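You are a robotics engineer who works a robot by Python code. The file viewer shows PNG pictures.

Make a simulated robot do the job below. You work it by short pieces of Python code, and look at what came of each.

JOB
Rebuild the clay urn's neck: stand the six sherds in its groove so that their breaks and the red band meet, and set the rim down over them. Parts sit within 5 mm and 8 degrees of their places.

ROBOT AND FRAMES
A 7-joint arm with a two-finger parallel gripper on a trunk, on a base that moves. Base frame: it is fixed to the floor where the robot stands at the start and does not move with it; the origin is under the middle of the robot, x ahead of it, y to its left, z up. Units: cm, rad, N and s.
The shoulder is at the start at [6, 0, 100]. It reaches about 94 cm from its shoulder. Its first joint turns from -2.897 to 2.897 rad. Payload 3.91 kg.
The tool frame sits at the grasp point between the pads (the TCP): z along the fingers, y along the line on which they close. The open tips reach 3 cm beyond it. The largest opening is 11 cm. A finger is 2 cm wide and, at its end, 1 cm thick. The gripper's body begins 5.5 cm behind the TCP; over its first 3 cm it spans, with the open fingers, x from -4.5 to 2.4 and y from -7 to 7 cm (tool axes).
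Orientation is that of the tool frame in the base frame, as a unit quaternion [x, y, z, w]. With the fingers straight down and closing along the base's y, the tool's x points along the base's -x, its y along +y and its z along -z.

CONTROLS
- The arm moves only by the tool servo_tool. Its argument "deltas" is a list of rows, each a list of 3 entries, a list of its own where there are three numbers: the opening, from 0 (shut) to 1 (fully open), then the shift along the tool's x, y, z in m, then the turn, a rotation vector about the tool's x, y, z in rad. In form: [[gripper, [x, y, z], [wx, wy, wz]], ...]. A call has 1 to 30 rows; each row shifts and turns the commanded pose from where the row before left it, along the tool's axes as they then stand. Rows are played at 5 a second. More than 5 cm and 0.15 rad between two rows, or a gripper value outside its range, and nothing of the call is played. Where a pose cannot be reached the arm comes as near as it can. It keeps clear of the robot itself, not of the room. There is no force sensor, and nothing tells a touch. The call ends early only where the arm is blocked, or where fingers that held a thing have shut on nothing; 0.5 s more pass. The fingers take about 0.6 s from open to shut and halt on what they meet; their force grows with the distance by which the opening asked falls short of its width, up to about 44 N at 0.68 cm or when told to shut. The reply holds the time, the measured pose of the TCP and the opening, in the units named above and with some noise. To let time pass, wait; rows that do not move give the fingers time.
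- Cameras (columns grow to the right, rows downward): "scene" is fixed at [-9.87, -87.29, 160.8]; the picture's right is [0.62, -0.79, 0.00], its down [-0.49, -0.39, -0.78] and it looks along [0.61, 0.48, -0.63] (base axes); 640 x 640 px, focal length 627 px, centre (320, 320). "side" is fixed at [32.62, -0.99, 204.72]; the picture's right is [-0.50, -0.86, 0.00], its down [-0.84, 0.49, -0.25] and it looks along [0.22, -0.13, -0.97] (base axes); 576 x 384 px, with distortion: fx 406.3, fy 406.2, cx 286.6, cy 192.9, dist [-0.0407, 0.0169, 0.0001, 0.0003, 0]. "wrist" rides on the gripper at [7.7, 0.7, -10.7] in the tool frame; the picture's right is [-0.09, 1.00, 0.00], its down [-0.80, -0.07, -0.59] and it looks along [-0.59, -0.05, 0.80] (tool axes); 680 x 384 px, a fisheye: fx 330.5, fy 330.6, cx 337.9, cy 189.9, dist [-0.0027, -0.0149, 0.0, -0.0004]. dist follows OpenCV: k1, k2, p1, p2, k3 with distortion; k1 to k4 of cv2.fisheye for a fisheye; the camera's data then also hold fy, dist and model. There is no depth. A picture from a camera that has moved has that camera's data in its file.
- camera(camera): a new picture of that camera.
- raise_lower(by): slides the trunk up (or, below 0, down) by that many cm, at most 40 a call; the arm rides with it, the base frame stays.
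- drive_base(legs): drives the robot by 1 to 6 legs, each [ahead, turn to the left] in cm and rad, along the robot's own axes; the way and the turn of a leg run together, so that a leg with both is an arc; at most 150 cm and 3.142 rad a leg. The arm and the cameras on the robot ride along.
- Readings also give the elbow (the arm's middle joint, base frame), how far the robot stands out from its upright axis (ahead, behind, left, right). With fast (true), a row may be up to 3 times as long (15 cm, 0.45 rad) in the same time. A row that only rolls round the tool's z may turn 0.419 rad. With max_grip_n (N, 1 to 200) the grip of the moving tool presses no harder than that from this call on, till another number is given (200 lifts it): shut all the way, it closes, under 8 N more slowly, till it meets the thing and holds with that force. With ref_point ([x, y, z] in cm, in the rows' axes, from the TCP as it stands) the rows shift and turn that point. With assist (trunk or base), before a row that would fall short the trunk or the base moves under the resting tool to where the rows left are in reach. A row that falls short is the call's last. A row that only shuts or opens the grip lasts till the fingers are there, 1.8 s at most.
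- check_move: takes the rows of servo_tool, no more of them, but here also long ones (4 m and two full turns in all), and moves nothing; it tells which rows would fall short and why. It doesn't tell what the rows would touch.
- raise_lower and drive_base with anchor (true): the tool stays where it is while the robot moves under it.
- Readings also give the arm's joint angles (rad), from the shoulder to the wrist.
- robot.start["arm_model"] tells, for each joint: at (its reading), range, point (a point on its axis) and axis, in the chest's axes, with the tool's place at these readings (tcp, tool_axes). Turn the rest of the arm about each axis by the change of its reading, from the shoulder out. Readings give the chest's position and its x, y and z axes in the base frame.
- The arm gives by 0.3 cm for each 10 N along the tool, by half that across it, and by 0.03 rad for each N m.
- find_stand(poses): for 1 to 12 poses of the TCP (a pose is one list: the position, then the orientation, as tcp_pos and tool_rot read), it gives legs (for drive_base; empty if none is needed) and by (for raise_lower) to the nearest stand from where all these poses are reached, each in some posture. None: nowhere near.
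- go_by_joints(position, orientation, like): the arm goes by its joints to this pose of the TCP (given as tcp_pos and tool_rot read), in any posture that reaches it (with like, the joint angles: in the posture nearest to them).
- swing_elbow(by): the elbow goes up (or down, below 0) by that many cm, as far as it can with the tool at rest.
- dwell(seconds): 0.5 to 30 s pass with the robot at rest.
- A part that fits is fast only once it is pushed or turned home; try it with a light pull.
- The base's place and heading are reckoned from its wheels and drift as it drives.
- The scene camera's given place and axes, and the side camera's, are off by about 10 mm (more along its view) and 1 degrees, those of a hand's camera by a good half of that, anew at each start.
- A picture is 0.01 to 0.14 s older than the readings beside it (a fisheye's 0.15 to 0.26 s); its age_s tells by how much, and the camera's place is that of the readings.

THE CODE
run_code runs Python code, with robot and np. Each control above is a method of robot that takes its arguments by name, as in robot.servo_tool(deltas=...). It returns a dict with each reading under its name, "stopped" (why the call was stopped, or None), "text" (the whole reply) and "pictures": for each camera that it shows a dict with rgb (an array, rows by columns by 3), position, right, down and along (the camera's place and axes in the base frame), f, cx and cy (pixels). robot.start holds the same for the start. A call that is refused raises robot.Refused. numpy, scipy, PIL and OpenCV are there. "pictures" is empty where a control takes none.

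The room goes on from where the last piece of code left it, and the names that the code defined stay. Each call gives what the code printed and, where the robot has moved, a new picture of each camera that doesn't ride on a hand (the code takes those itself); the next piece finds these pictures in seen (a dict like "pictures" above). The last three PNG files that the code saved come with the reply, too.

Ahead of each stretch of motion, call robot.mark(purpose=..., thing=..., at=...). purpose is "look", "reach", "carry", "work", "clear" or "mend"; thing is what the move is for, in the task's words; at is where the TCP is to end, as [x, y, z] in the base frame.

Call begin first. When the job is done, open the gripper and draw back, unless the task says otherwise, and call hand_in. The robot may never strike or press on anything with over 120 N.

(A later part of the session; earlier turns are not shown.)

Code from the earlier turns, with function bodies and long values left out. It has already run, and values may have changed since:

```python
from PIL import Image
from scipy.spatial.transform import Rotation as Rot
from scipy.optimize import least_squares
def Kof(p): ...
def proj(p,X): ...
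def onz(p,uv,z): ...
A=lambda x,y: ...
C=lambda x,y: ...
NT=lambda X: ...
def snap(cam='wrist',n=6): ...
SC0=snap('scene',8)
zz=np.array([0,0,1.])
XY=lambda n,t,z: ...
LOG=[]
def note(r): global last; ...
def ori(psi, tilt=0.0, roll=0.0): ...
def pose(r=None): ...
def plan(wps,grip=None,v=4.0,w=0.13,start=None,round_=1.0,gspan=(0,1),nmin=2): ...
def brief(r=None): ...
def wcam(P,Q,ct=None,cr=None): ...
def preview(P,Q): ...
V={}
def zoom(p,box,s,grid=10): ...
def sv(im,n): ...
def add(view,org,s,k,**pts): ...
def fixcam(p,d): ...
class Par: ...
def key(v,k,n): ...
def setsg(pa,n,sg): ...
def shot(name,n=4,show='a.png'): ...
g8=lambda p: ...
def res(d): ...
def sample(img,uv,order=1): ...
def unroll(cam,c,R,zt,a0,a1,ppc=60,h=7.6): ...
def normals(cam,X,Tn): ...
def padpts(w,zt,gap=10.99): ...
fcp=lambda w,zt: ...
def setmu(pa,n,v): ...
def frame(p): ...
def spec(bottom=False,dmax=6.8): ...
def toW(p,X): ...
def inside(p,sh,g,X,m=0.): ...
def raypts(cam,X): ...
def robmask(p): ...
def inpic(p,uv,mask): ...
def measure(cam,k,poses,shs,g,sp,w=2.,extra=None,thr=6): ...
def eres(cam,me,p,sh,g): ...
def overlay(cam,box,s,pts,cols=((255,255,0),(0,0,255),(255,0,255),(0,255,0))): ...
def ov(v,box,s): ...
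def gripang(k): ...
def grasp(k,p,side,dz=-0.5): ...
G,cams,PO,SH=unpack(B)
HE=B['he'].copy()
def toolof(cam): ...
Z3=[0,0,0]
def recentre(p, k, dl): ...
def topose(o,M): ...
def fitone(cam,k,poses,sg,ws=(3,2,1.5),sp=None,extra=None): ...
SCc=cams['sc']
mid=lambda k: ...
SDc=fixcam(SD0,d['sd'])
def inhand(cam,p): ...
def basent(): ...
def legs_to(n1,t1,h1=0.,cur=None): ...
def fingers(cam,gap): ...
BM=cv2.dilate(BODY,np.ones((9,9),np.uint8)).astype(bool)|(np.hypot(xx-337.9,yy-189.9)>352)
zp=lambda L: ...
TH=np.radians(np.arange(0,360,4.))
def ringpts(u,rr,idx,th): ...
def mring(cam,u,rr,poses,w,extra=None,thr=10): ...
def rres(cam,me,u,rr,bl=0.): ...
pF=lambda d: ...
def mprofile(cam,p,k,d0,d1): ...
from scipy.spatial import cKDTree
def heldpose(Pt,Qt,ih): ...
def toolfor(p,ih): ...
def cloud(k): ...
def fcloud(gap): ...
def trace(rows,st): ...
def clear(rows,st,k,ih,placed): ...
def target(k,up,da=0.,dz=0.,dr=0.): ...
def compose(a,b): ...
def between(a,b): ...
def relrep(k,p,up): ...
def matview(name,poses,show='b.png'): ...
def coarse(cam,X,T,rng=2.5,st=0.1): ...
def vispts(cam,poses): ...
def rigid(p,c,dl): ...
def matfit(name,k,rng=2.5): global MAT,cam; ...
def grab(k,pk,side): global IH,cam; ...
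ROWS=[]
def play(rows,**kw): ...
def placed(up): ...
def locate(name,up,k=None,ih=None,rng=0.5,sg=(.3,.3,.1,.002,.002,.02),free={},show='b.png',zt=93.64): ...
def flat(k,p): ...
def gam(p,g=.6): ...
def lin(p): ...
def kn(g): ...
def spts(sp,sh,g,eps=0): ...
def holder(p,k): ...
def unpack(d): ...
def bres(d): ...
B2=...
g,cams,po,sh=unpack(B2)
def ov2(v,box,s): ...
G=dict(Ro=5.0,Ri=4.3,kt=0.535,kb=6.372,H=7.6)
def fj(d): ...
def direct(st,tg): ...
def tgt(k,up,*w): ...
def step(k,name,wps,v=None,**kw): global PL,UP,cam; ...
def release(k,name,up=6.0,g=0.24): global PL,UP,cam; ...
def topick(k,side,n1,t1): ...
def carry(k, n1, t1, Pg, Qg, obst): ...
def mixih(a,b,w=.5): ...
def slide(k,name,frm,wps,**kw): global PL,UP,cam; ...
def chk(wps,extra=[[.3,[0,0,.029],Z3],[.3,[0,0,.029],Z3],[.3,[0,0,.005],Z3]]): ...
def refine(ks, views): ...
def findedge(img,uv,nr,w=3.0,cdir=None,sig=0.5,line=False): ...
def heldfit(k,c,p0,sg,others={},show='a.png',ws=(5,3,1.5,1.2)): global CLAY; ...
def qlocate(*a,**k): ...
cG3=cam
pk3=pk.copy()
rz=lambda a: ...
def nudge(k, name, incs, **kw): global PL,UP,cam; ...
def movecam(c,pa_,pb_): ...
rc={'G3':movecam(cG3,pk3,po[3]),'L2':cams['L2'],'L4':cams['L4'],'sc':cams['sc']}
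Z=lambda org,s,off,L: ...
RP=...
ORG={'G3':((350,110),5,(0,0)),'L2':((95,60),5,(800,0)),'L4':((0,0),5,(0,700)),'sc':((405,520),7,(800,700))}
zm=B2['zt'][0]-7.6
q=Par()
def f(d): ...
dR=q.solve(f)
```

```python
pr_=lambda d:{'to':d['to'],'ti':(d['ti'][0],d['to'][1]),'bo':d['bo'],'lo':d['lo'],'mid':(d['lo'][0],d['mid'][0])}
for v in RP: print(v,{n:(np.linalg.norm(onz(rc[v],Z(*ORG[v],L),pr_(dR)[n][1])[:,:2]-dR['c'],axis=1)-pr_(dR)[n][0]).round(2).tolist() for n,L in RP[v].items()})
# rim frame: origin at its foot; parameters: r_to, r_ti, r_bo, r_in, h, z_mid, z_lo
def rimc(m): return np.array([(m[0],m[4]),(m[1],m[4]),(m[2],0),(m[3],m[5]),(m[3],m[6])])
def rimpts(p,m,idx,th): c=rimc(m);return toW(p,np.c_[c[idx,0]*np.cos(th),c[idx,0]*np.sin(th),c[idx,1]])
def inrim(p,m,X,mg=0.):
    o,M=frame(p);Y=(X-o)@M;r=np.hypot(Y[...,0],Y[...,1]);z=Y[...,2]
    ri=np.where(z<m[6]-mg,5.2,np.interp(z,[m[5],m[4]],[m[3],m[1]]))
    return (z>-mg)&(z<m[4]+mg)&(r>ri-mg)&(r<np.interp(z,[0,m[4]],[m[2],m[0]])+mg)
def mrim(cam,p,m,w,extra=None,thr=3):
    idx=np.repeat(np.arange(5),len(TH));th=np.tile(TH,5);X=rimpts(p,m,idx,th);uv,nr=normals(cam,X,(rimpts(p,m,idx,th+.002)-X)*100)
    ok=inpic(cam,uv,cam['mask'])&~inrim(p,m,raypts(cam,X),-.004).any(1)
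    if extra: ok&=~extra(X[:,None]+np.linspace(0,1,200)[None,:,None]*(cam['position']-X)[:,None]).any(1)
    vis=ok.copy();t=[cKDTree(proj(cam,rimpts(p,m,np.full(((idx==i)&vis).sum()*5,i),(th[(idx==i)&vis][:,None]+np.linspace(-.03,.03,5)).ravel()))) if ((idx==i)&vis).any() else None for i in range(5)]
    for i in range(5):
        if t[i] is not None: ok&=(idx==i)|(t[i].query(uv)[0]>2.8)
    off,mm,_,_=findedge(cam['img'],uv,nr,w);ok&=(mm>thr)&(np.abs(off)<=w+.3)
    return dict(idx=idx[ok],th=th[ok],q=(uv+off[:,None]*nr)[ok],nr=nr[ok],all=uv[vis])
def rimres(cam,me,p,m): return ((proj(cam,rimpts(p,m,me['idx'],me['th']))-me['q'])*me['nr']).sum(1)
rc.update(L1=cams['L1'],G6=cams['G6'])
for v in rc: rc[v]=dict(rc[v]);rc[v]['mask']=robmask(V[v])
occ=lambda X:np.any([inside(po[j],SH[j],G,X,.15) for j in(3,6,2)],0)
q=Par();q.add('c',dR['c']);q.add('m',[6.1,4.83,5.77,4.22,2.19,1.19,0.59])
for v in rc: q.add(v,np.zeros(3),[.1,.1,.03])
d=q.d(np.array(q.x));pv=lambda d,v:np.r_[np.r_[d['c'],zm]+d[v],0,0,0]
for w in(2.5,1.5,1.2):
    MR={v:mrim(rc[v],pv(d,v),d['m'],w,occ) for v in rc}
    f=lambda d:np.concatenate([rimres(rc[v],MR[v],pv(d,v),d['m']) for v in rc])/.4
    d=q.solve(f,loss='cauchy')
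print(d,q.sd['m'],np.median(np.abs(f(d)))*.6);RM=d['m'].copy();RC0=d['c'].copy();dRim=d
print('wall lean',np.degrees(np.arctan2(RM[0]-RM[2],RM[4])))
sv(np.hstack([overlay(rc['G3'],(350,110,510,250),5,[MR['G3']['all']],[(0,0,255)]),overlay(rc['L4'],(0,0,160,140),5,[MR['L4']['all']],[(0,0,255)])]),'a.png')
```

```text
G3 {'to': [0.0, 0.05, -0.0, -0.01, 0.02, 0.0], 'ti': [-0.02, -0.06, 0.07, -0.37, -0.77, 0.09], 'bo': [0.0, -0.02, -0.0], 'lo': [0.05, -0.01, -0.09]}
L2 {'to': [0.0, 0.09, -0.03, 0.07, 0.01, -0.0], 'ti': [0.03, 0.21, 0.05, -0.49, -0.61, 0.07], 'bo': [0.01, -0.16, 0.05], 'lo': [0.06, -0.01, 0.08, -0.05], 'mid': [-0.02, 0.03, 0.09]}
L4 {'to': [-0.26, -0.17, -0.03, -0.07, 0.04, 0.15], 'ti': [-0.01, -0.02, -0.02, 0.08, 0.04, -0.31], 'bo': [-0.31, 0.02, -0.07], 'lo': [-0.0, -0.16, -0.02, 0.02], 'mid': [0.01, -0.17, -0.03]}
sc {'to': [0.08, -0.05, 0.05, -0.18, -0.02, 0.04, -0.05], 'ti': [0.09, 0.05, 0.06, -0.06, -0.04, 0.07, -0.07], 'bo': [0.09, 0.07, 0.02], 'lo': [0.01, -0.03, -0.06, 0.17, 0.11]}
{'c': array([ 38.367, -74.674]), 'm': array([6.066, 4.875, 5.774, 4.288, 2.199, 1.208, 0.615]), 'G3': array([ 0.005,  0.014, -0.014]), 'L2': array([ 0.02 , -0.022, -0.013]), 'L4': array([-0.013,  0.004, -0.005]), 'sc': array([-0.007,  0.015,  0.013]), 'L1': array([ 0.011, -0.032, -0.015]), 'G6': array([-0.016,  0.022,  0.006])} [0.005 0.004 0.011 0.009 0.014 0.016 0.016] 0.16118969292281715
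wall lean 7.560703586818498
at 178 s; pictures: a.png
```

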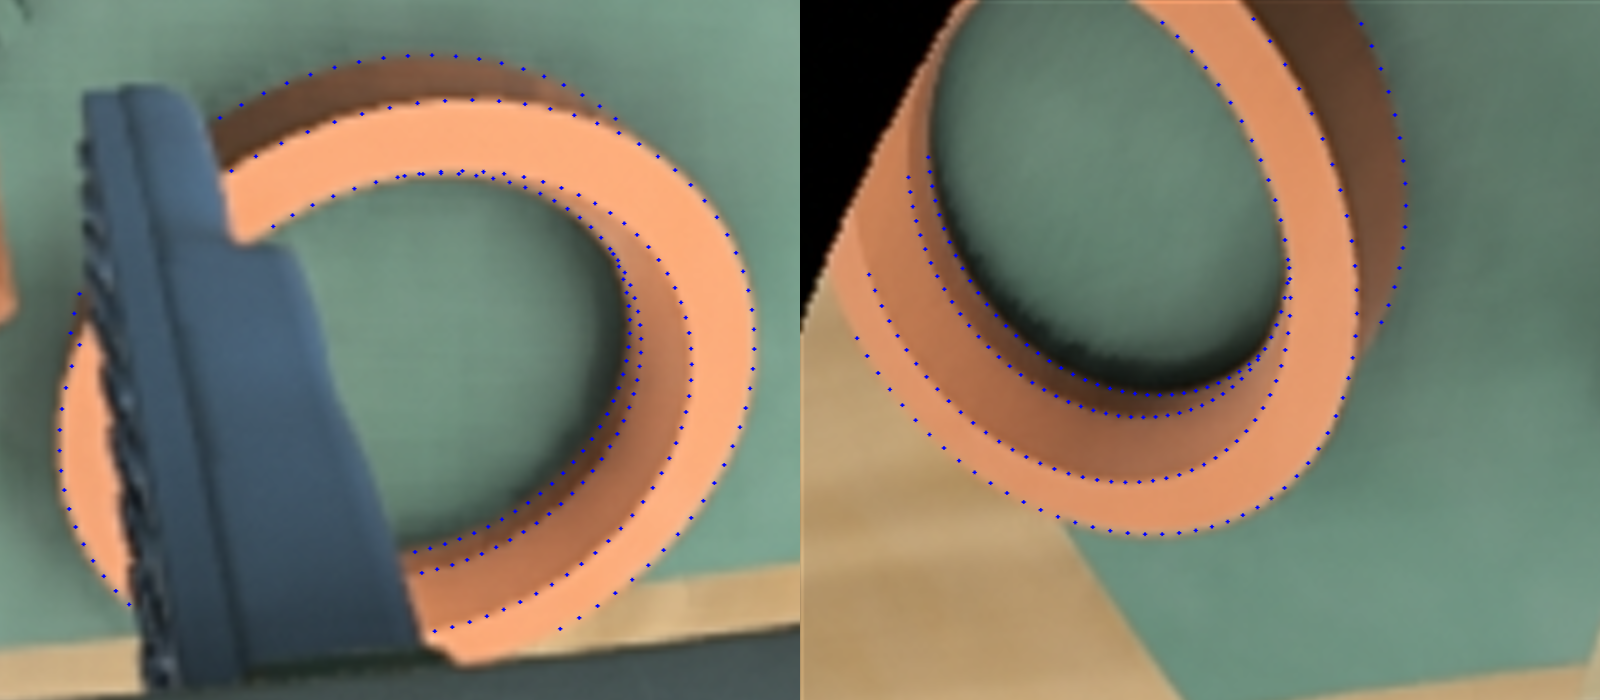

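```python
def rimgrasp(p,th,a=np.radians(8.3),tip=0.36):
    yo=RM[0]*np.cos(a)-RM[4]*np.sin(a);yi=np.sqrt(RM[3]**2-.96**2)*np.cos(a)-RM[5]*np.sin(a);y=(yo+yi)/2;s=-(tip+yo*np.sin(a))/np.cos(a)-3
    r=y*np.cos(a)-s*np.sin(a);h=-y*np.sin(a)-s*np.cos(a)
    return p[:3]+[r*np.cos(th),r*np.sin(th),h],ori(th-np.pi/2,0,-a)
RPOSE=compose(np.r_[pk3[:2],po[3][2],0,0,pk3[5]],between(np.r_[po[3][:3],0,0,po[3][5]],np.r_[RC0,zm,0,0,0]));RPOSE[3:]=0
THR=np.radians(152);P,Q=rimgrasp(RPOSE,THR);zt_=Q.apply([0,0,1]);print(RPOSE,NT(P),zt_)
n0,t0,h0=basent();n1,t1=18.2,-14;off=XY(n0-n1,t0-t1,0)
rows=plan([(P+off-6*zt_,Q)],grip=0.4,v=4.6)
c_=robot.check_move(deltas=rows+[[.3,[0,0,.035],Z3],[.3,[0.02,0,.04],Z3]])['text'];print(c_);assert 'every' in c_
robot.mark(purpose='reach',thing='rim',at=P.tolist())
L=legs_to(n1,t1,-0.02);print(L);r=note(robot.drive_base(legs=L));print(basent(),r['stopped']);assert not r['stopped']
play(plan([(P-6*zt_,Q)],grip=0.4,v=4.6));shot('GR');brief()
def rimfit(name,p0,sg,rng=0,ws=(3,2,1.2),show='b.png',occ=None):
    c=fixcam(V[name],HE);c['mask']=robmask(V[name])|BM;fx=fingers(c,V[name]['r']['finger_gap']-.15);p0=p0.copy()
    if rng:
        idx=np.repeat([0,1],len(TH));th=np.tile(TH,2);X=rimpts(p0,RM,idx,th);p0[:3]+=coarse(c,X,(rimpts(p0,RM,idx,th+.002)-X)*100,rng)
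    q=Par();q.add('p',p0[:5],sg);d=q.d(np.array(q.x))
    for w in ws:
        me=mrim(c,np.r_[d['p'],p0[5]],RM,w,fx);f=lambda d:rimres(c,me,np.r_[d['p'],p0[5]],RM)/.5;d=q.solve(f,loss='cauchy')
    print('rim',d['p'],q.sd['p'],len(me['q']),'rms %.2f'%(np.median(np.abs(f(d)))*.74))
    a=me['all'];lo=a.min(0)-15;hi=a.max(0)+15
    if show: sv(overlay(c,(*lo,*hi),1000/max(hi-lo),[a],[(0,0,255)]),show)
    return c,np.r_[d['p'],p0[5]]
cam,RPOSE=rimfit('GR',RPOSE,[1,1,.1,.003,.003],rng=2.5)
```

```text
[ 38.332 -74.122  79.084   0.      0.      0.   ] [[ 58.271 -53.464  82.537]] [ 0.127 -0.068 -0.99 ]
every row is in reach
[[-29.531111653828884, -0.014778648558379534], [-29.531111653828884, 0.009204438912751856]]
(np.float64(17.916154241690357), np.float64(-15.137368238500395), np.float64(-0.03824634170497254)) None
t 185.3 P [ 32.99 -71.45  88.35] nt [ 57.666 -53.554  88.35 ] psi 1.082 zax [0.1283, -0.0741, -0.989] gap 4.29 J [2.285, 0.967, -0.182, 1.552, 0.473, 0.565, -2.716] chest [ 17.753 -15.399 115.84 ] None
coarse [ 5.68 -0.6  -0.3 ] next [ 2.6 -1.7  0.4]
rim [ 37.746 -74.454  79.042  -0.     -0.001] [0.007 0.004 0.011 0.002 0.002] 260 rms 0.15
at 185 s; pictures: scene, side, a.png, b.png
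```

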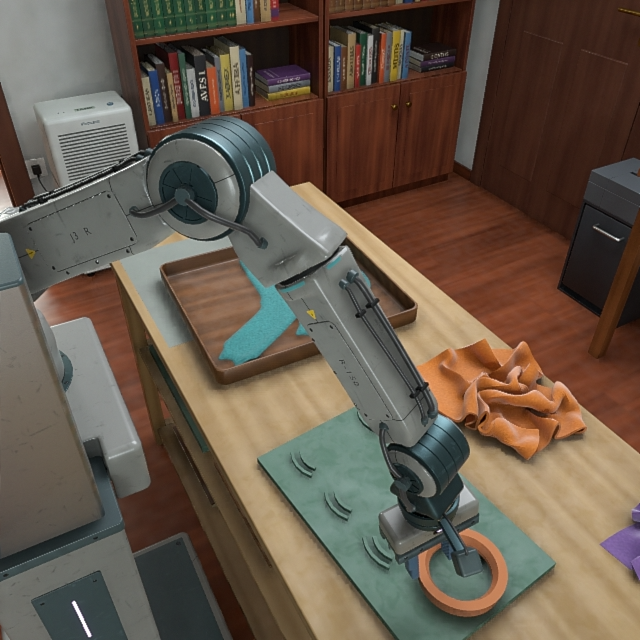

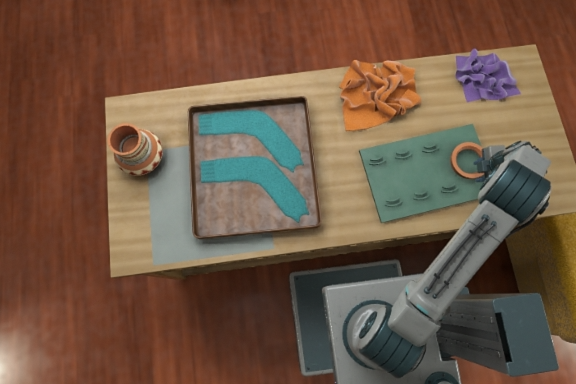

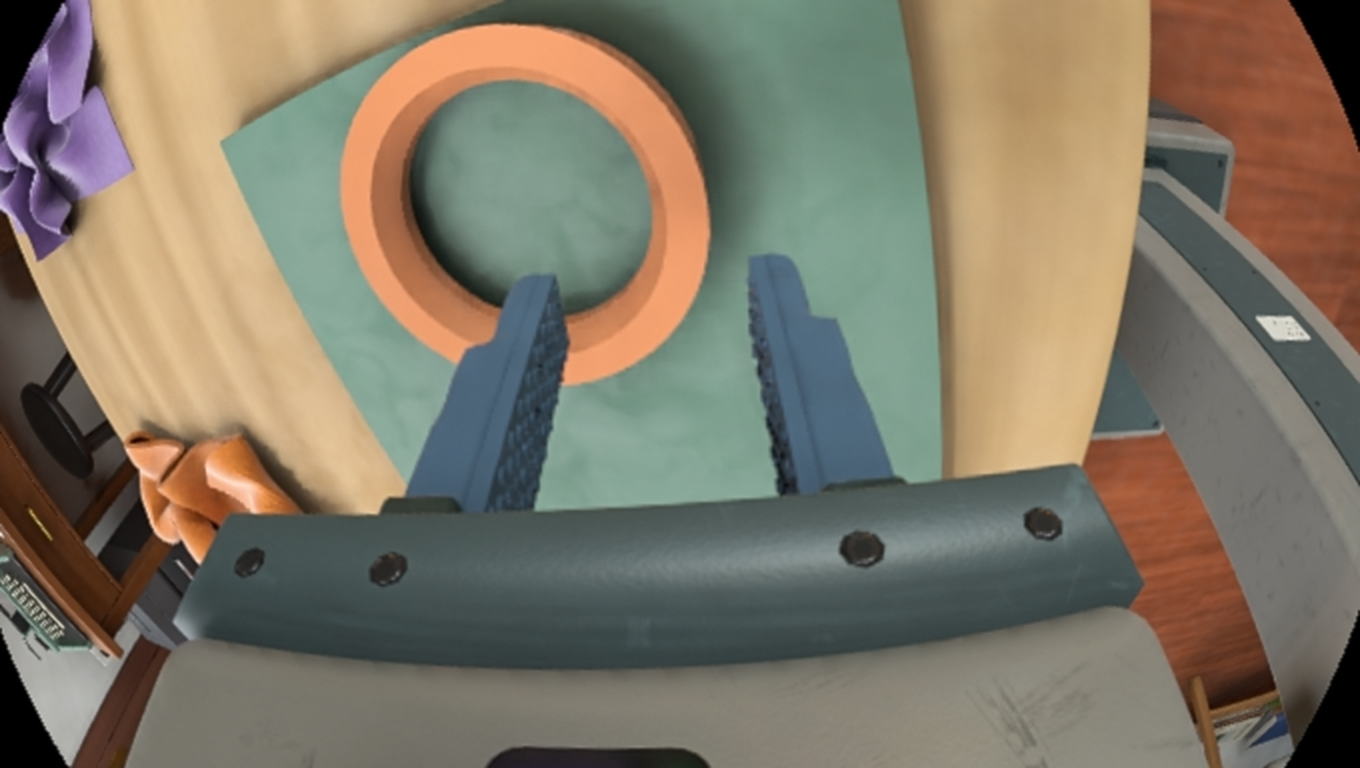

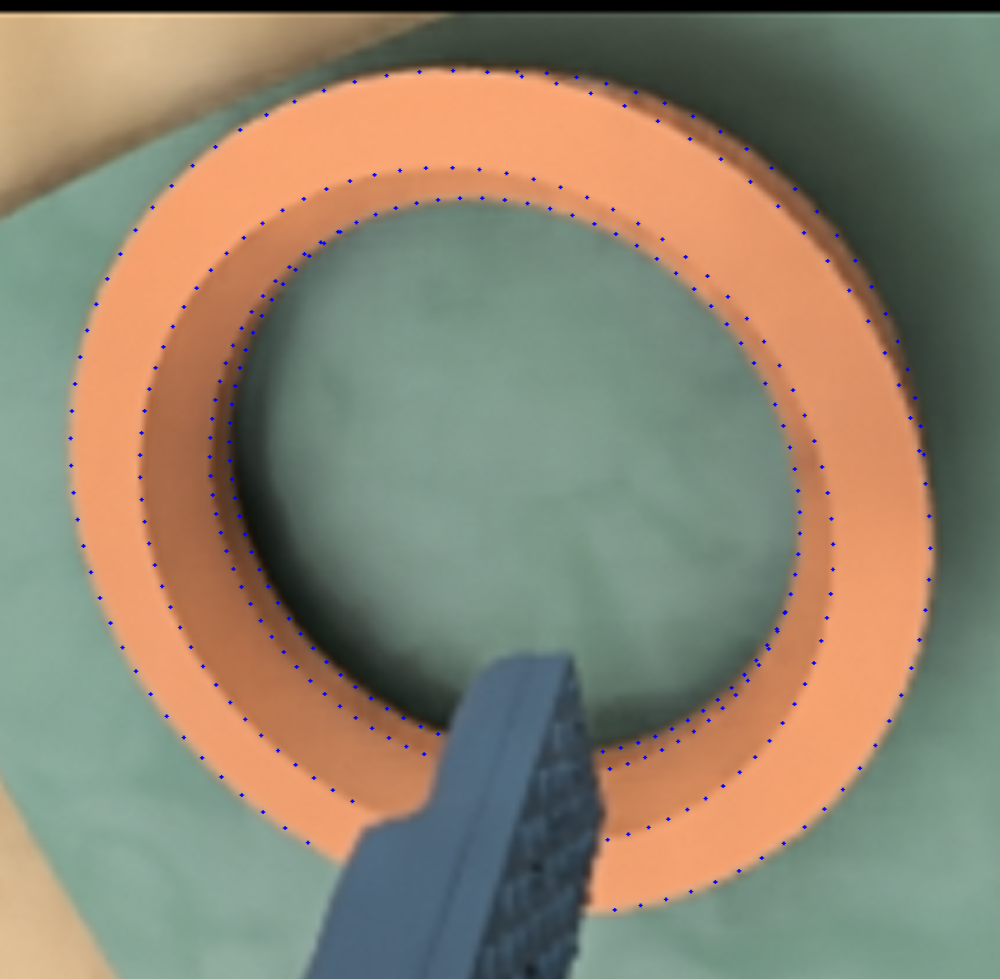

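```python
st=toolof(cam);P,Q=rimgrasp(RPOSE,THR)
robot.mark(purpose='reach',thing='rim',at=P.tolist())
play(plan([(P-3*zt_,Q),(P+0.08*zz,Q)],v=[2.0,1.6],start=st,grip=0.265));shot('GR2',show=None);brief()
cam,RPOSE=rimfit('GR2',RPOSE,[1,1,.15,.003,.003],rng=0.5,ws=(5,3,2,1.2))
st=toolof(cam);P,Q=rimgrasp(RPOSE,THR);print('left to go',st[1].inv().apply(P-st[0]),(st[1].inv()*Q).as_rotvec())
```

```text
t 187.3 P [ 33.   -71.68  82.74] nt [ 57.763 -53.763  82.74 ] psi 1.083 zax [0.1222, -0.0639, -0.9904] gap 3.09 J [2.309, 1.089, -0.152, 1.484, 0.475, 0.52, -2.721] chest [ 17.753 -15.399 115.84 ] None
coarse [ 1.34  0.1  -0.5 ] next [ 1.14  0.5  -0.  ]
rim [ 38.338 -75.055  78.649   0.004   0.001] [0.027 0.008 0.027 0.002 0.003] 49 rms 0.93
left to go [ 0.207 -0.787  0.693] [0.006 0.001 0.003]
at 187 s; pictures: scene, side, b.png
```

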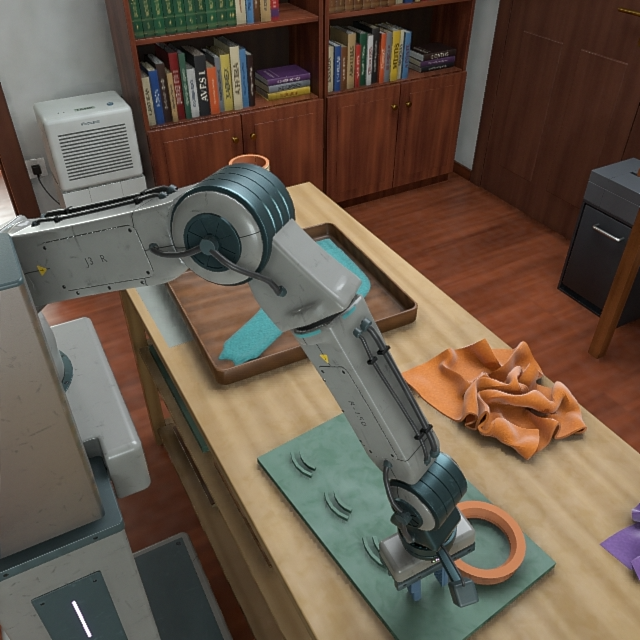

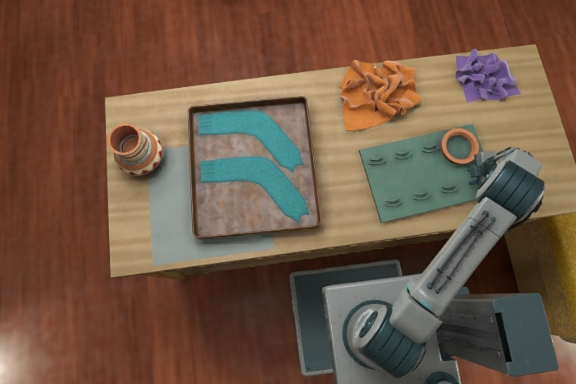

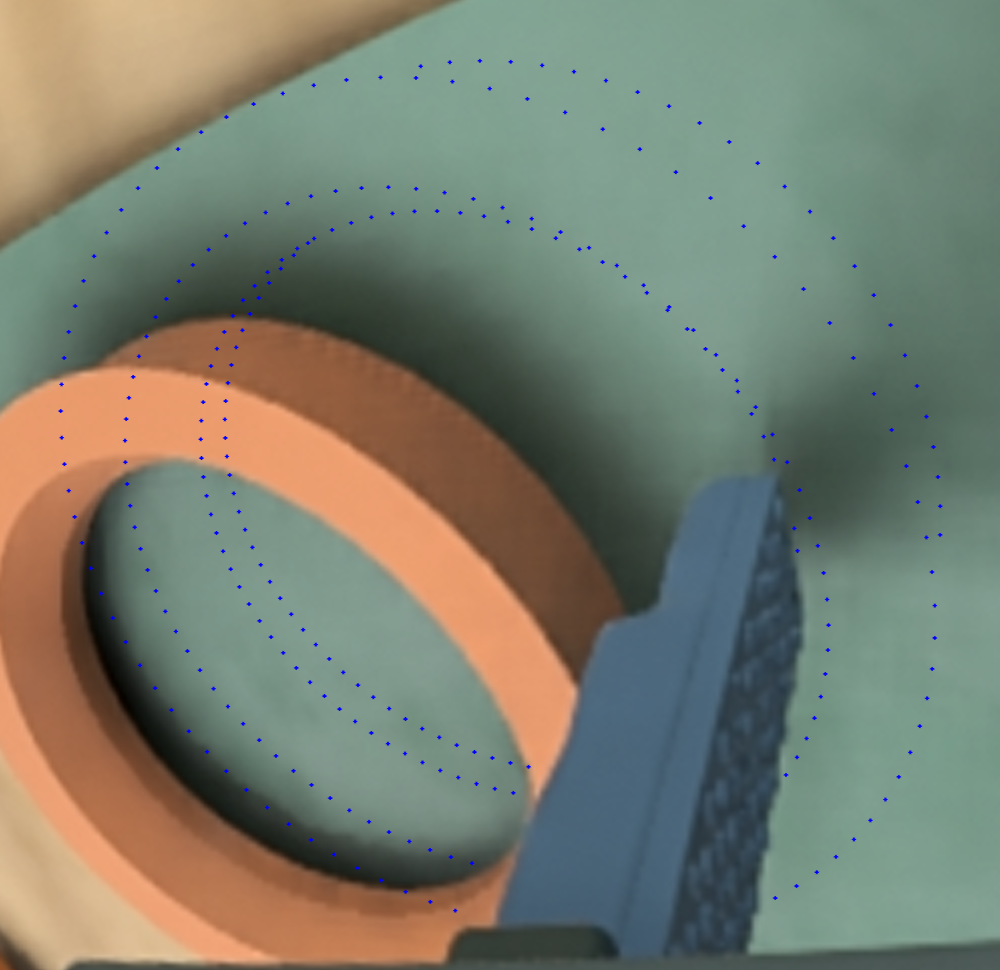

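```python
print([k for k in V.keys()][-8:])
Image.fromarray(V['GR2']['rgb']).resize((1360,768),Image.LANCZOS).save('a.png')
k=[k for k in V.keys()][-2]
Image.fromarray(V[k]['rgb']).resize((1360,768),Image.LANCZOS).save('b.png')
s=snap('scene',4);sv(zoom(s,(400,440,560,620),5),'c.png')
```

```text
['B3', 'C3', 'D3', 'E3', 'F3', 'R3', 'GR', 'GR2']
at 187 s; pictures: a.png, b.png, c.png
```

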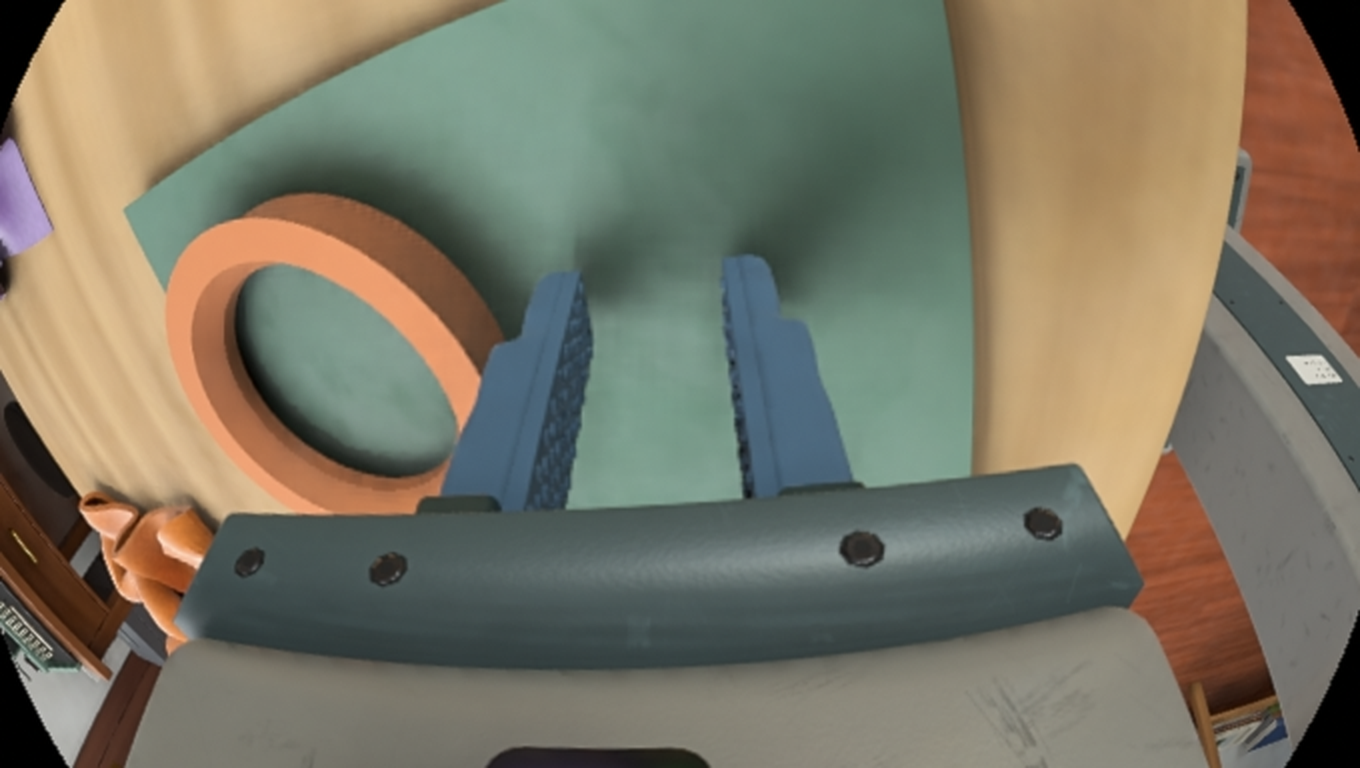

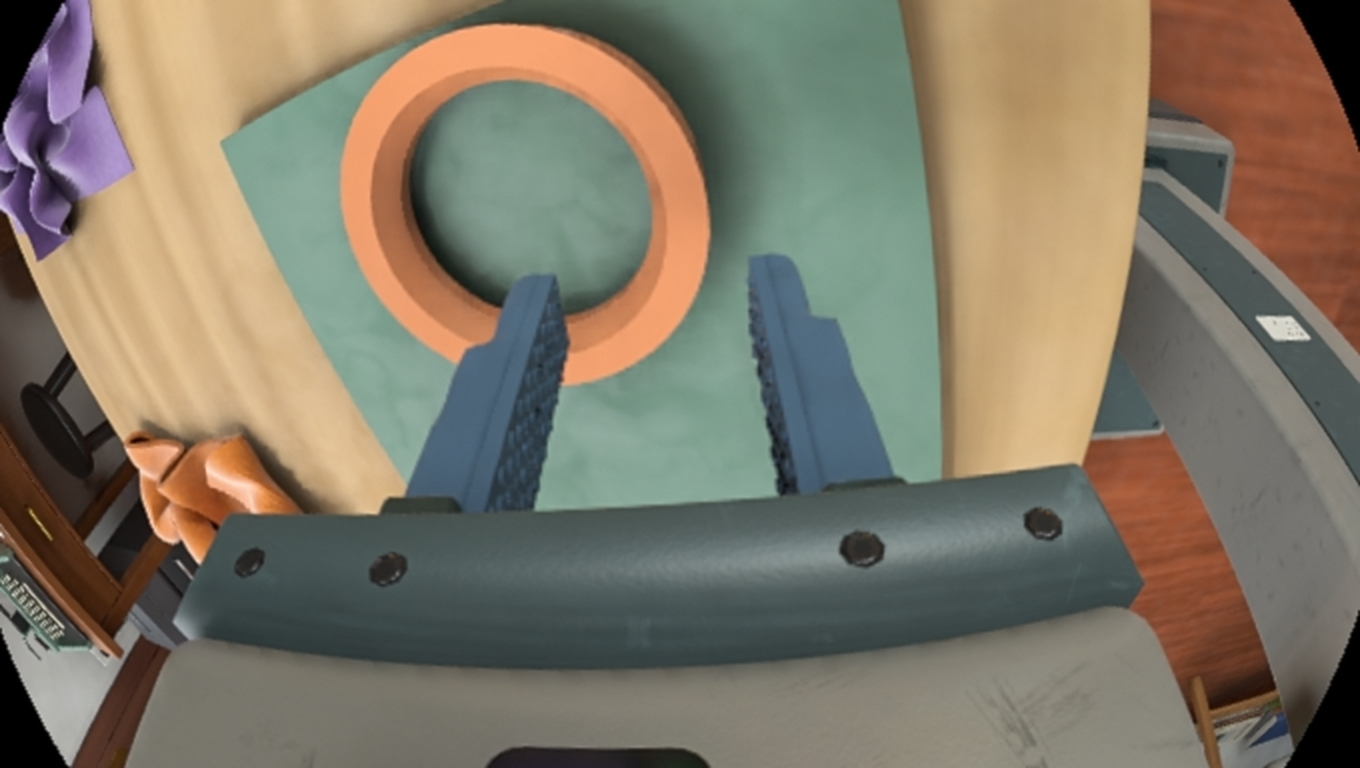

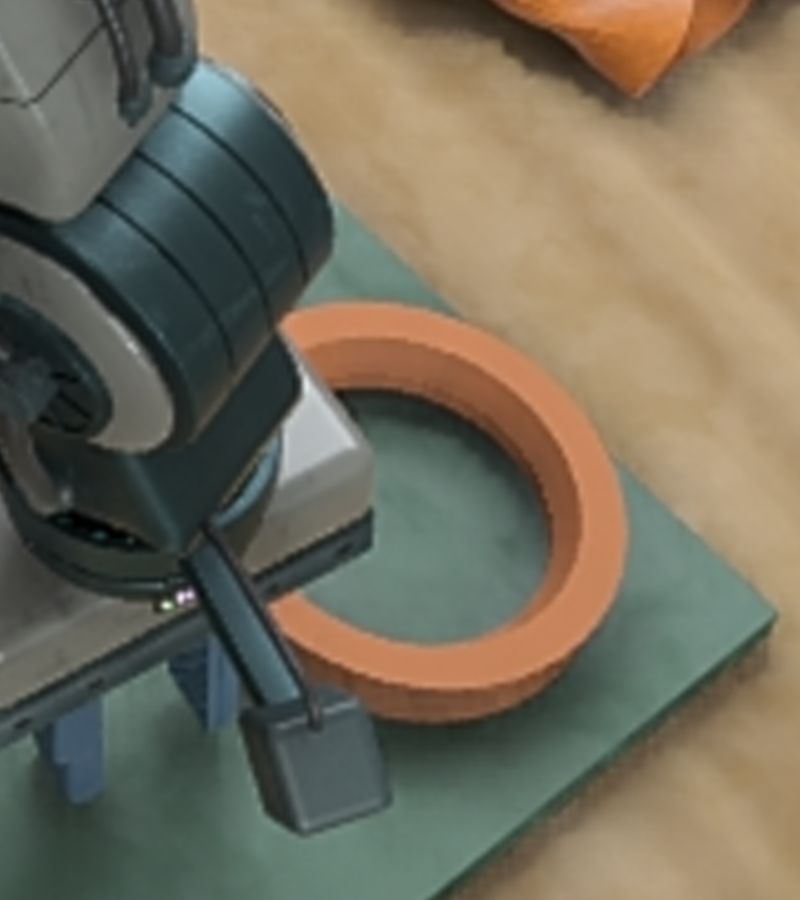

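```python
rows,li=ROWS[-1]
for r in rows: print(np.round(r[0],3),np.round(np.array(r[1])*100,2),np.round(r[2],3))
for l in LOG[li-3:]:
    print({k:v for k,v in l.items() if k not in('pictures','text')})
print(LOG[li]['text'])
g0=np.array([37.746,-74.454,79.042,0,0,0.])
d1=onz(SCc,np.array([[482,537.]]),81.3)-onz(SCc,np.array([[462,568.]]),81.3);d2=onz(SDc,np.array([[460,146.]]),81.3)-onz(SDc,np.array([[470,160.]]),81.3);print(d1,d2)
c=fixcam(V['GR2'],HE)
pts=onz(c,np.array([[167,320],[245,217],[400,290],[280,490],[200,420]])/2.,81.25);print(pts)
s=least_squares(lambda x:np.hypot(*(pts[:,:2]-x).T)-6.07,[42,-73]);print(s.x,s.fun)
g=g0.copy();g[:2]=s.x
cam,RPOSE=rimfit('GR2',g,[1,1,.1,.003,.003],rng=1.)
```

```text
0.373 [0.12 0.18 0.93] [-0.001 -0.001  0.001]
0.346 [0.14 0.22 1.38] [-0.002 -0.002  0.002]
0.319 [0.09 0.12 1.51] [-0.001 -0.001  0.   ]
0.292 [0.02 0.02 1.2 ] [0. 0. 0.]
0.265 [-0.   -0.    0.76] [0. 0. 0.]
{'stopped': None, 'time': 181.8, 'tcp_pos': [75.74, -40.35, 100.23], 'tool_rot': [-0.628, 0.778, 0.002, -0.001], 'finger_gap': 2.65, 'joint angles': [1.368, 1.037, -0.328, 1.011, 0.311, 1.14, -1.892], 'elbow': [46.57, -24.32, 131.93], 'trunk travel left (down, up)': [-60.3, 0.7], 'robot x, y, heading': [10.54, -20.95, 1.143], 'stands out': [25.5, 25.0, 25.8, 73.3], 'chest position': [10.82, -20.81, 115.79], 'chest axes': [[0.4151, 0.9098, -0.0003], [-0.9098, 0.4151, 0.0002], [0.0003, 0.0002, 1.0]]}
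{'stopped': None, 'time': 184.8, 'tcp_pos': [32.97, -71.41, 88.42], 'tool_rot': [-0.514, 0.855, -0.065, 0.038], 'finger_gap': 4.29, 'joint angles': [2.288, 0.967, -0.182, 1.552, 0.473, 0.567, -2.717], 'elbow': [26.3, -45.88, 134.32], "joints allow a turn about the tool's z of": [6.109, -0.524], 'trunk travel left (down, up)': [-60.3, 0.7], 'robot x, y, heading': [10.54, -20.95, 1.143], 'stands out': [25.5, 46.8, 25.8, 46.0], 'chest position': [10.57, -21.0, 115.85], 'chest axes': [[0.4144, 0.9101, 0.0002], [-0.9101, 0.4144, 0.0001], [0.0, -0.0002, 1.0]]}
{'stopped': None, 'time': 185.3, 'tcp_pos': [32.99, -71.45, 88.35], 'tool_rot': [-0.514, 0.855, -0.065, 0.036], 'finger_gap': 4.29, 'joint angles': [2.285, 0.967, -0.182, 1.552, 0.473, 0.565, -2.716], 'elbow': [26.3, -45.88, 134.32], 'trunk travel left (down, up)': [-60.3, 0.7], 'robot x, y, heading': [10.53, -20.95, 1.143], 'stands out': [25.5, 46.7, 25.8, 46.0], 'chest position': [10.57, -20.99, 115.84], 'chest axes': [[0.4143, 0.9101, 0.0001], [-0.9101, 0.4143, 0.0001], [0.0, -0.0001, 1.0]]}
{'stopped': None, 'time': 186.8, 'tcp_pos': [33.01, -71.7, 82.73], 'tool_rot': [-0.514, 0.855, -0.059, 0.036], 'finger_gap': 3.09, 'joint angles': [2.309, 1.089, -0.152, 1.484, 0.475, 0.52, -2.721], 'elbow': [26.68, -48.3, 130.23], "joints allow a turn about the tool's z of": [6.109, -0.524], 'trunk travel left (down, up)': [-60.3, 0.7], 'robot x, y, heading': [10.53, -20.95, 1.143], 'stands out': [25.5, 47.2, 25.8, 46.3], 'chest position': [10.57, -21.0, 115.85], 'chest axes': [[0.4144, 0.9101, 0.0002], [-0.9101, 0.4144, 0.0002], [0.0001, -0.0002, 1.0]]}
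{'stopped': None, 'time': 187.3, 'tcp_pos': [33.0, -71.68, 82.74], 'tool_rot': [-0.514, 0.855, -0.059, 0.036], 'finger_gap': 3.09, 'joint angles': [2.309, 1.089, -0.152, 1.484, 0.475, 0.52, -2.721], 'elbow': [26.68, -48.3, 130.23], 'trunk travel left (down, up)': [-60.3, 0.7], 'robot x, y, heading': [10.53, -20.95, 1.143], 'stands out': [25.5, 47.2, 25.8, 46.2], 'chest position': [10.57, -20.99, 115.84], 'chest axes': [[0.4144, 0.9101, 0.0001], [-0.9101, 0.4144, 0.0001], [0.0, -0.0001, 1.0]]}
time: 186.8
tcp_pos: [33.01, -71.7, 82.73]
tool_rot: [-0.514, 0.855, -0.059, 0.036]
finger_gap: 3.09
joint angles: [2.309, 1.089, -0.152, 1.484, 0.475, 0.52, -2.721]
elbow: [26.68, -48.3, 130.23]
joints allow a turn about the tool's z of: [6.109, -0.524]
trunk travel left (down, up): [-60.3, 0.7]
robot x, y, heading: [10.53, -20.95, 1.143]
stands out: [25.5, 47.2, 25.8, 46.3]
chest position: [10.57, -21.0, 115.85]
chest axes: [[0.4144, 0.9101, 0.0002], [-0.9101, 0.4144, 0.0002], [0.0001, -0.0002, 1.0]]
[[ 5.932 -0.04   0.   ]] [[ 5.516 -0.135 -0.   ]]
[[ 45.997 -79.964  81.25 ]
 [ 40.003 -79.864  81.25 ]
 [ 37.533 -75.893  81.25 ]
 [ 48.206 -73.194  81.25 ]
 [ 48.816 -76.935  81.25 ]]
[ 43.012 -74.727] [-0.042 -0.117 -0.469 -0.654  0.14 ]
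coarse [ 3.93  0.2  -0.  ] next [ 1.96 -1.   -0.3 ]
rim [ 43.421 -74.748  78.899  -0.001  -0.001] [0.018 0.004 0.013 0.001 0.001] 221 rms 0.15
at 187 s; pictures: b.png
```

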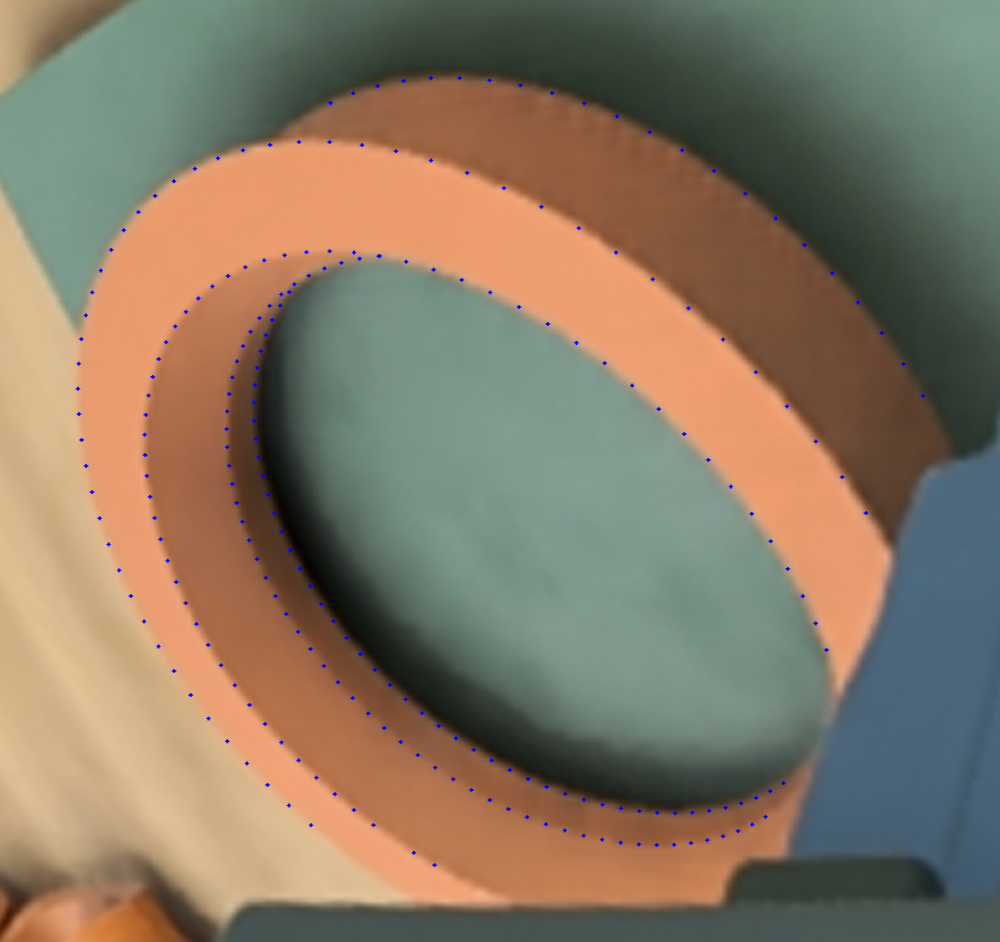

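```python
RP=RPOSE.copy();RP[2]=79.03;RP[3:5]=0
P,Q=rimgrasp(RP,THR);P0,Q0=pose();print(P,P0)
za=Q.apply([0,0,1])
rows=plan([(P0+[0.3,0,4.0],Q),(P-za*4.3,Q),(P-za*0.25,Q)],grip=0.36,v=[2.0,2.5,1.2],gspan=(0,.4))
# clearance of finger tips over the rim along the way
p,q=P0,Q0
for r in rows:
    p=p+q.apply(np.array(r[1])*100);q=q*Rot.from_rotvec(r[2]);g=r[0]*11
    tips=p+q.apply([[x,s*(g/2+y),3] for s in(-1,1) for x in(-1,1) for y in(0,1)])
    rr=np.hypot(*(tips[:,:2]-RP[:2]).T)
    print(p.round(2),'r',rr[:4].min().round(1),rr[:4].max().round(1),rr[4:].min().round(1),rr[4:].max().round(1),'h',(tips[:4,2].min()-81.25).round(1),(tips[4:,2].min()-81.25).round(1))
print(robot.check_move(deltas=rows)['text'])
```

```text
[ 38.672 -72.223  82.483] [ 33.   -71.68  82.74]
[ 33.08 -71.68  83.77] r 7.7 9.1 11.8 13.1 h -0.2 -0.8
[ 33.34 -71.69  85.24] r 7.3 8.7 11.7 13.0 h 1.3 0.6
[ 34.32 -71.73  86.39] r 6.2 7.6 10.9 12.2 h 2.4 1.8
[ 36.14 -71.83  86.68] r 4.4 5.7 9.3 10.5 h 2.8 2.0
[ 37.71 -71.94  86.29] r 3.1 4.1 7.9 9.0 h 2.4 1.6
[ 38.3  -72.02  85.4 ] r 2.6 3.6 7.4 8.4 h 1.5 0.8
[ 38.44 -72.1   84.29] r 2.5 3.4 7.2 8.2 h 0.4 -0.4
[ 38.56 -72.16  83.34] r 2.3 3.3 7.1 8.1 h -0.6 -1.3
[ 38.64 -72.21  82.73] r 2.3 3.2 7.0 8.0 h -1.2 -1.9
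every row is in reach
at 187 s; pictures: scene, side
```

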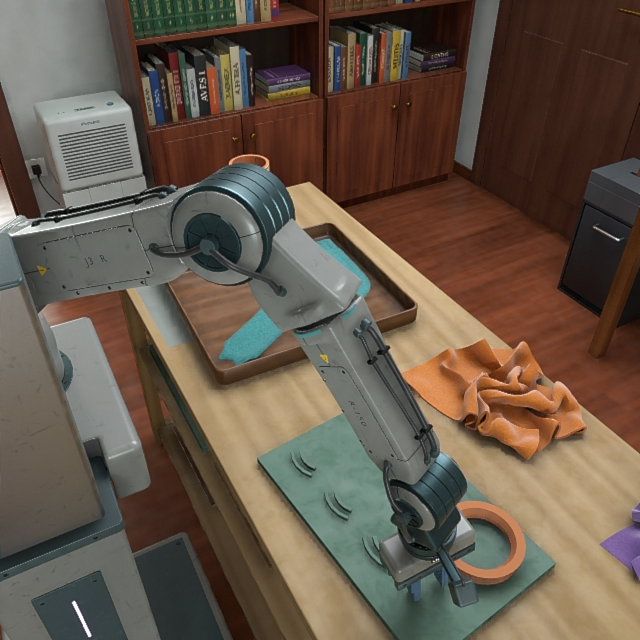

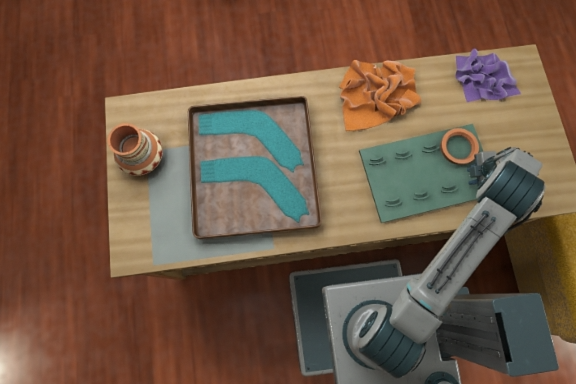

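```python
rows=plan([(P0+[0.3,0,4.0],Q),(P-za*4.3,Q),(P-za*0.15,Q)],grip=0.36,v=[2.0,2.2,0.9],gspan=(0,.4))
robot.mark(purpose='mend',thing='rim',at=P.tolist())
r=play(rows);brief()
shot('GR3')
cam,RPOSE=rimfit('GR3',RP,[1,1,.1,.003,.003],rng=1.)
P,Q=rimgrasp(RPOSE,THR);Pt,Qt=toolof(cam);print(Qt.inv().apply(P-Pt),(Qt.inv()*Q).as_rotvec())
```

```text
t 190.0 P [ 38.67 -72.25  82.57] nt [ 63.224 -52.136  82.57 ] psi 1.086 zax [0.1322, -0.0647, -0.9891] gap 3.94 J [2.211, 1.14, -0.183, 1.37, 0.49, 0.576, -2.623] chest [ 17.753 -15.399 115.82 ] None
coarse [4.41 0.3  0.1 ] next [ 2.21 -0.8   0.8 ]
rim [ 43.649 -74.699  79.08   -0.001  -0.002] [0.006 0.003 0.007 0.001 0.001] 244 rms 0.19
[-0.333  0.09   0.158] [-0.003  0.005  0.   ]
at 190 s; pictures: scene, side, a.png, b.png
```

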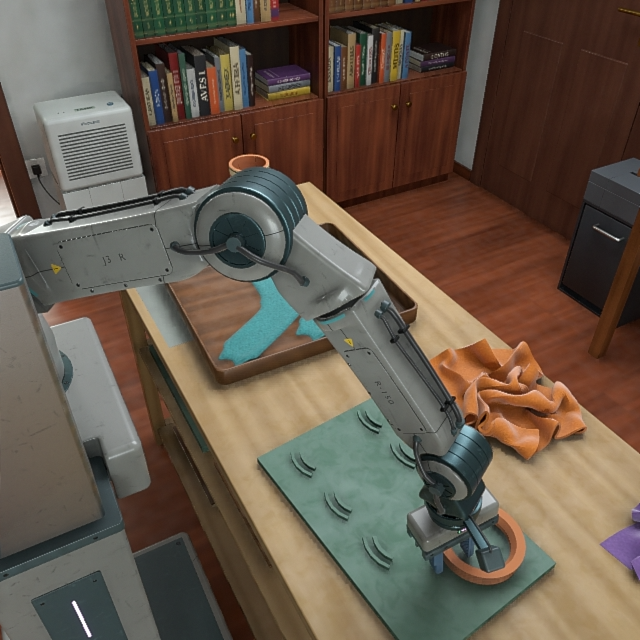

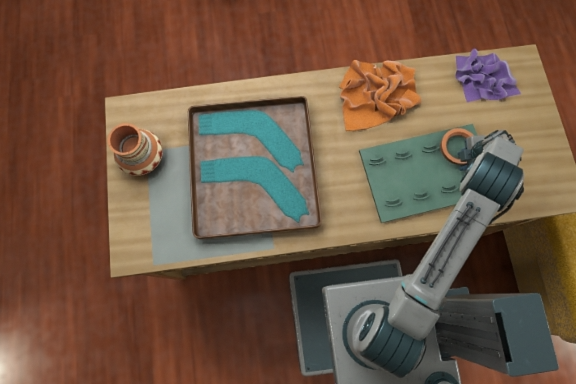

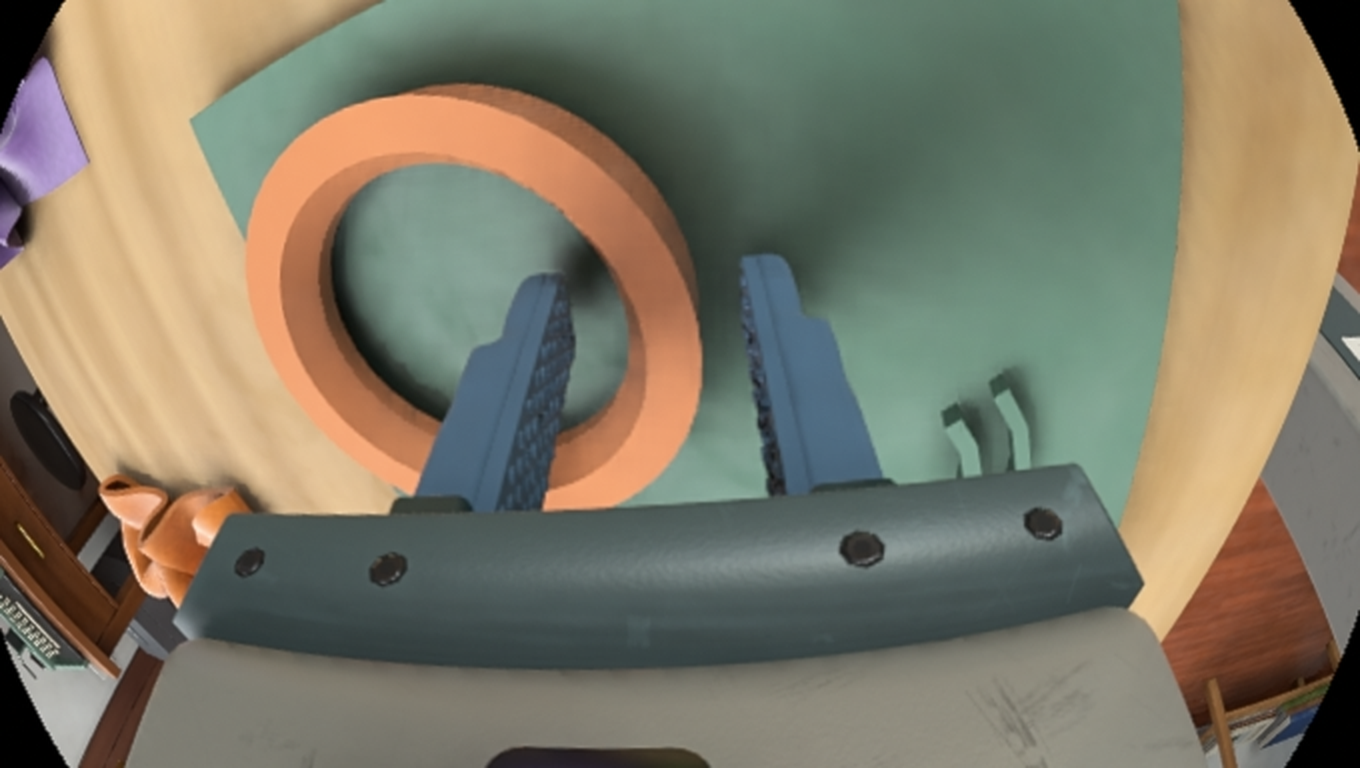

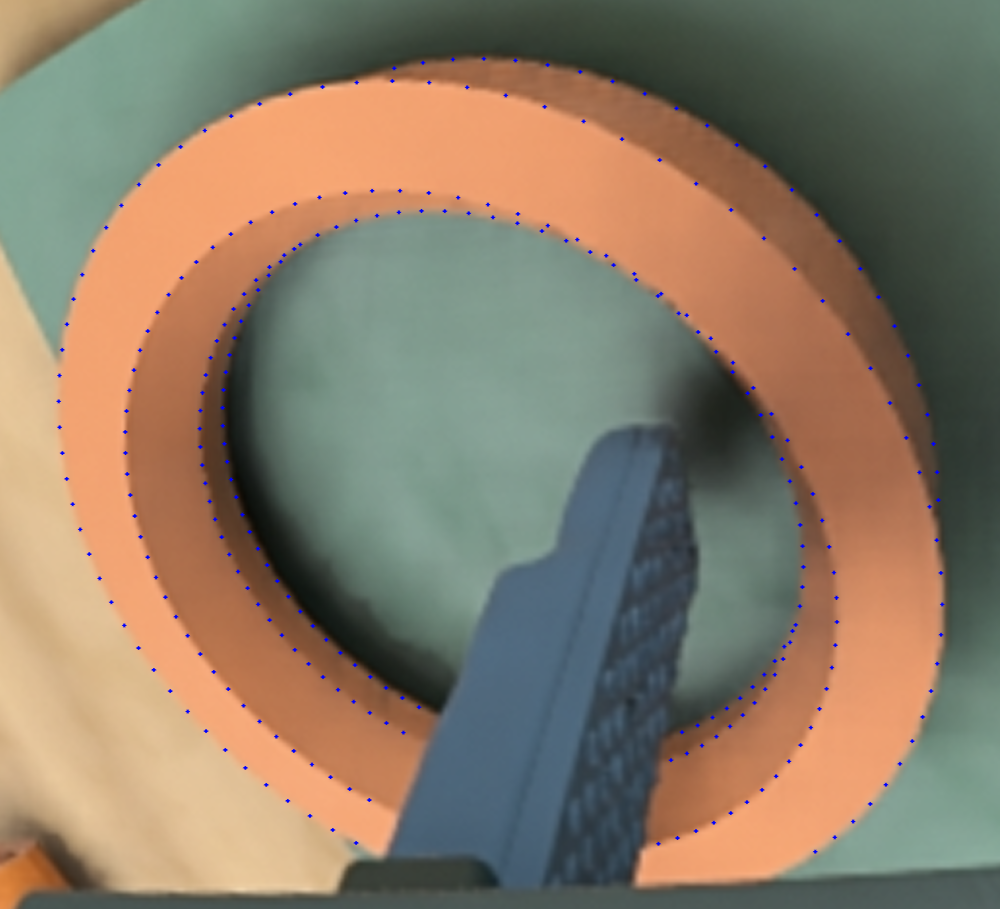

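```python
robot.mark(purpose='reach',thing='rim',at=P.tolist())
rows=[[0.30,[-0.0017,0.0005,0.0006],Z3],[0.24,[-0.0014,0.0004,0.0005],Z3],[0.0,Z3,Z3]]
r=play(rows,max_grip_n=30);brief()
shot('GR4')
cam,RPOSE=rimfit('GR4',RPOSE,[1,1,.5,.1,.1],rng=.6,ws=(6,4,3,2,1.2))
IHR=inhand(cam,RPOSE);print(IHR)
```

```text
t 192.0 P [ 38.69 -71.89  82.48] nt [ 63.106 -51.795  82.48 ] psi 1.085 zax [0.1315, -0.0674, -0.989] gap 1.73 J [2.206, 1.136, -0.182, 1.382, 0.489, 0.562, -2.621] chest [ 17.727 -15.388 115.82 ] None
coarse [ 4.14 -0.1   0.1 ] next [ 1.43 -0.6  -0.  ]
rim [ 43.562 -74.554  78.976   0.     -0.001] [0.007 0.003 0.009 0.001 0.001] 235 rms 0.20
(array([-0.123, -4.82 ,  4.234]), array([[-0.468, -0.884, -0.001],
       [-0.874,  0.463, -0.145],
       [ 0.129, -0.067, -0.989]]))
at 193 s; pictures: scene, side, a.png, b.png
```

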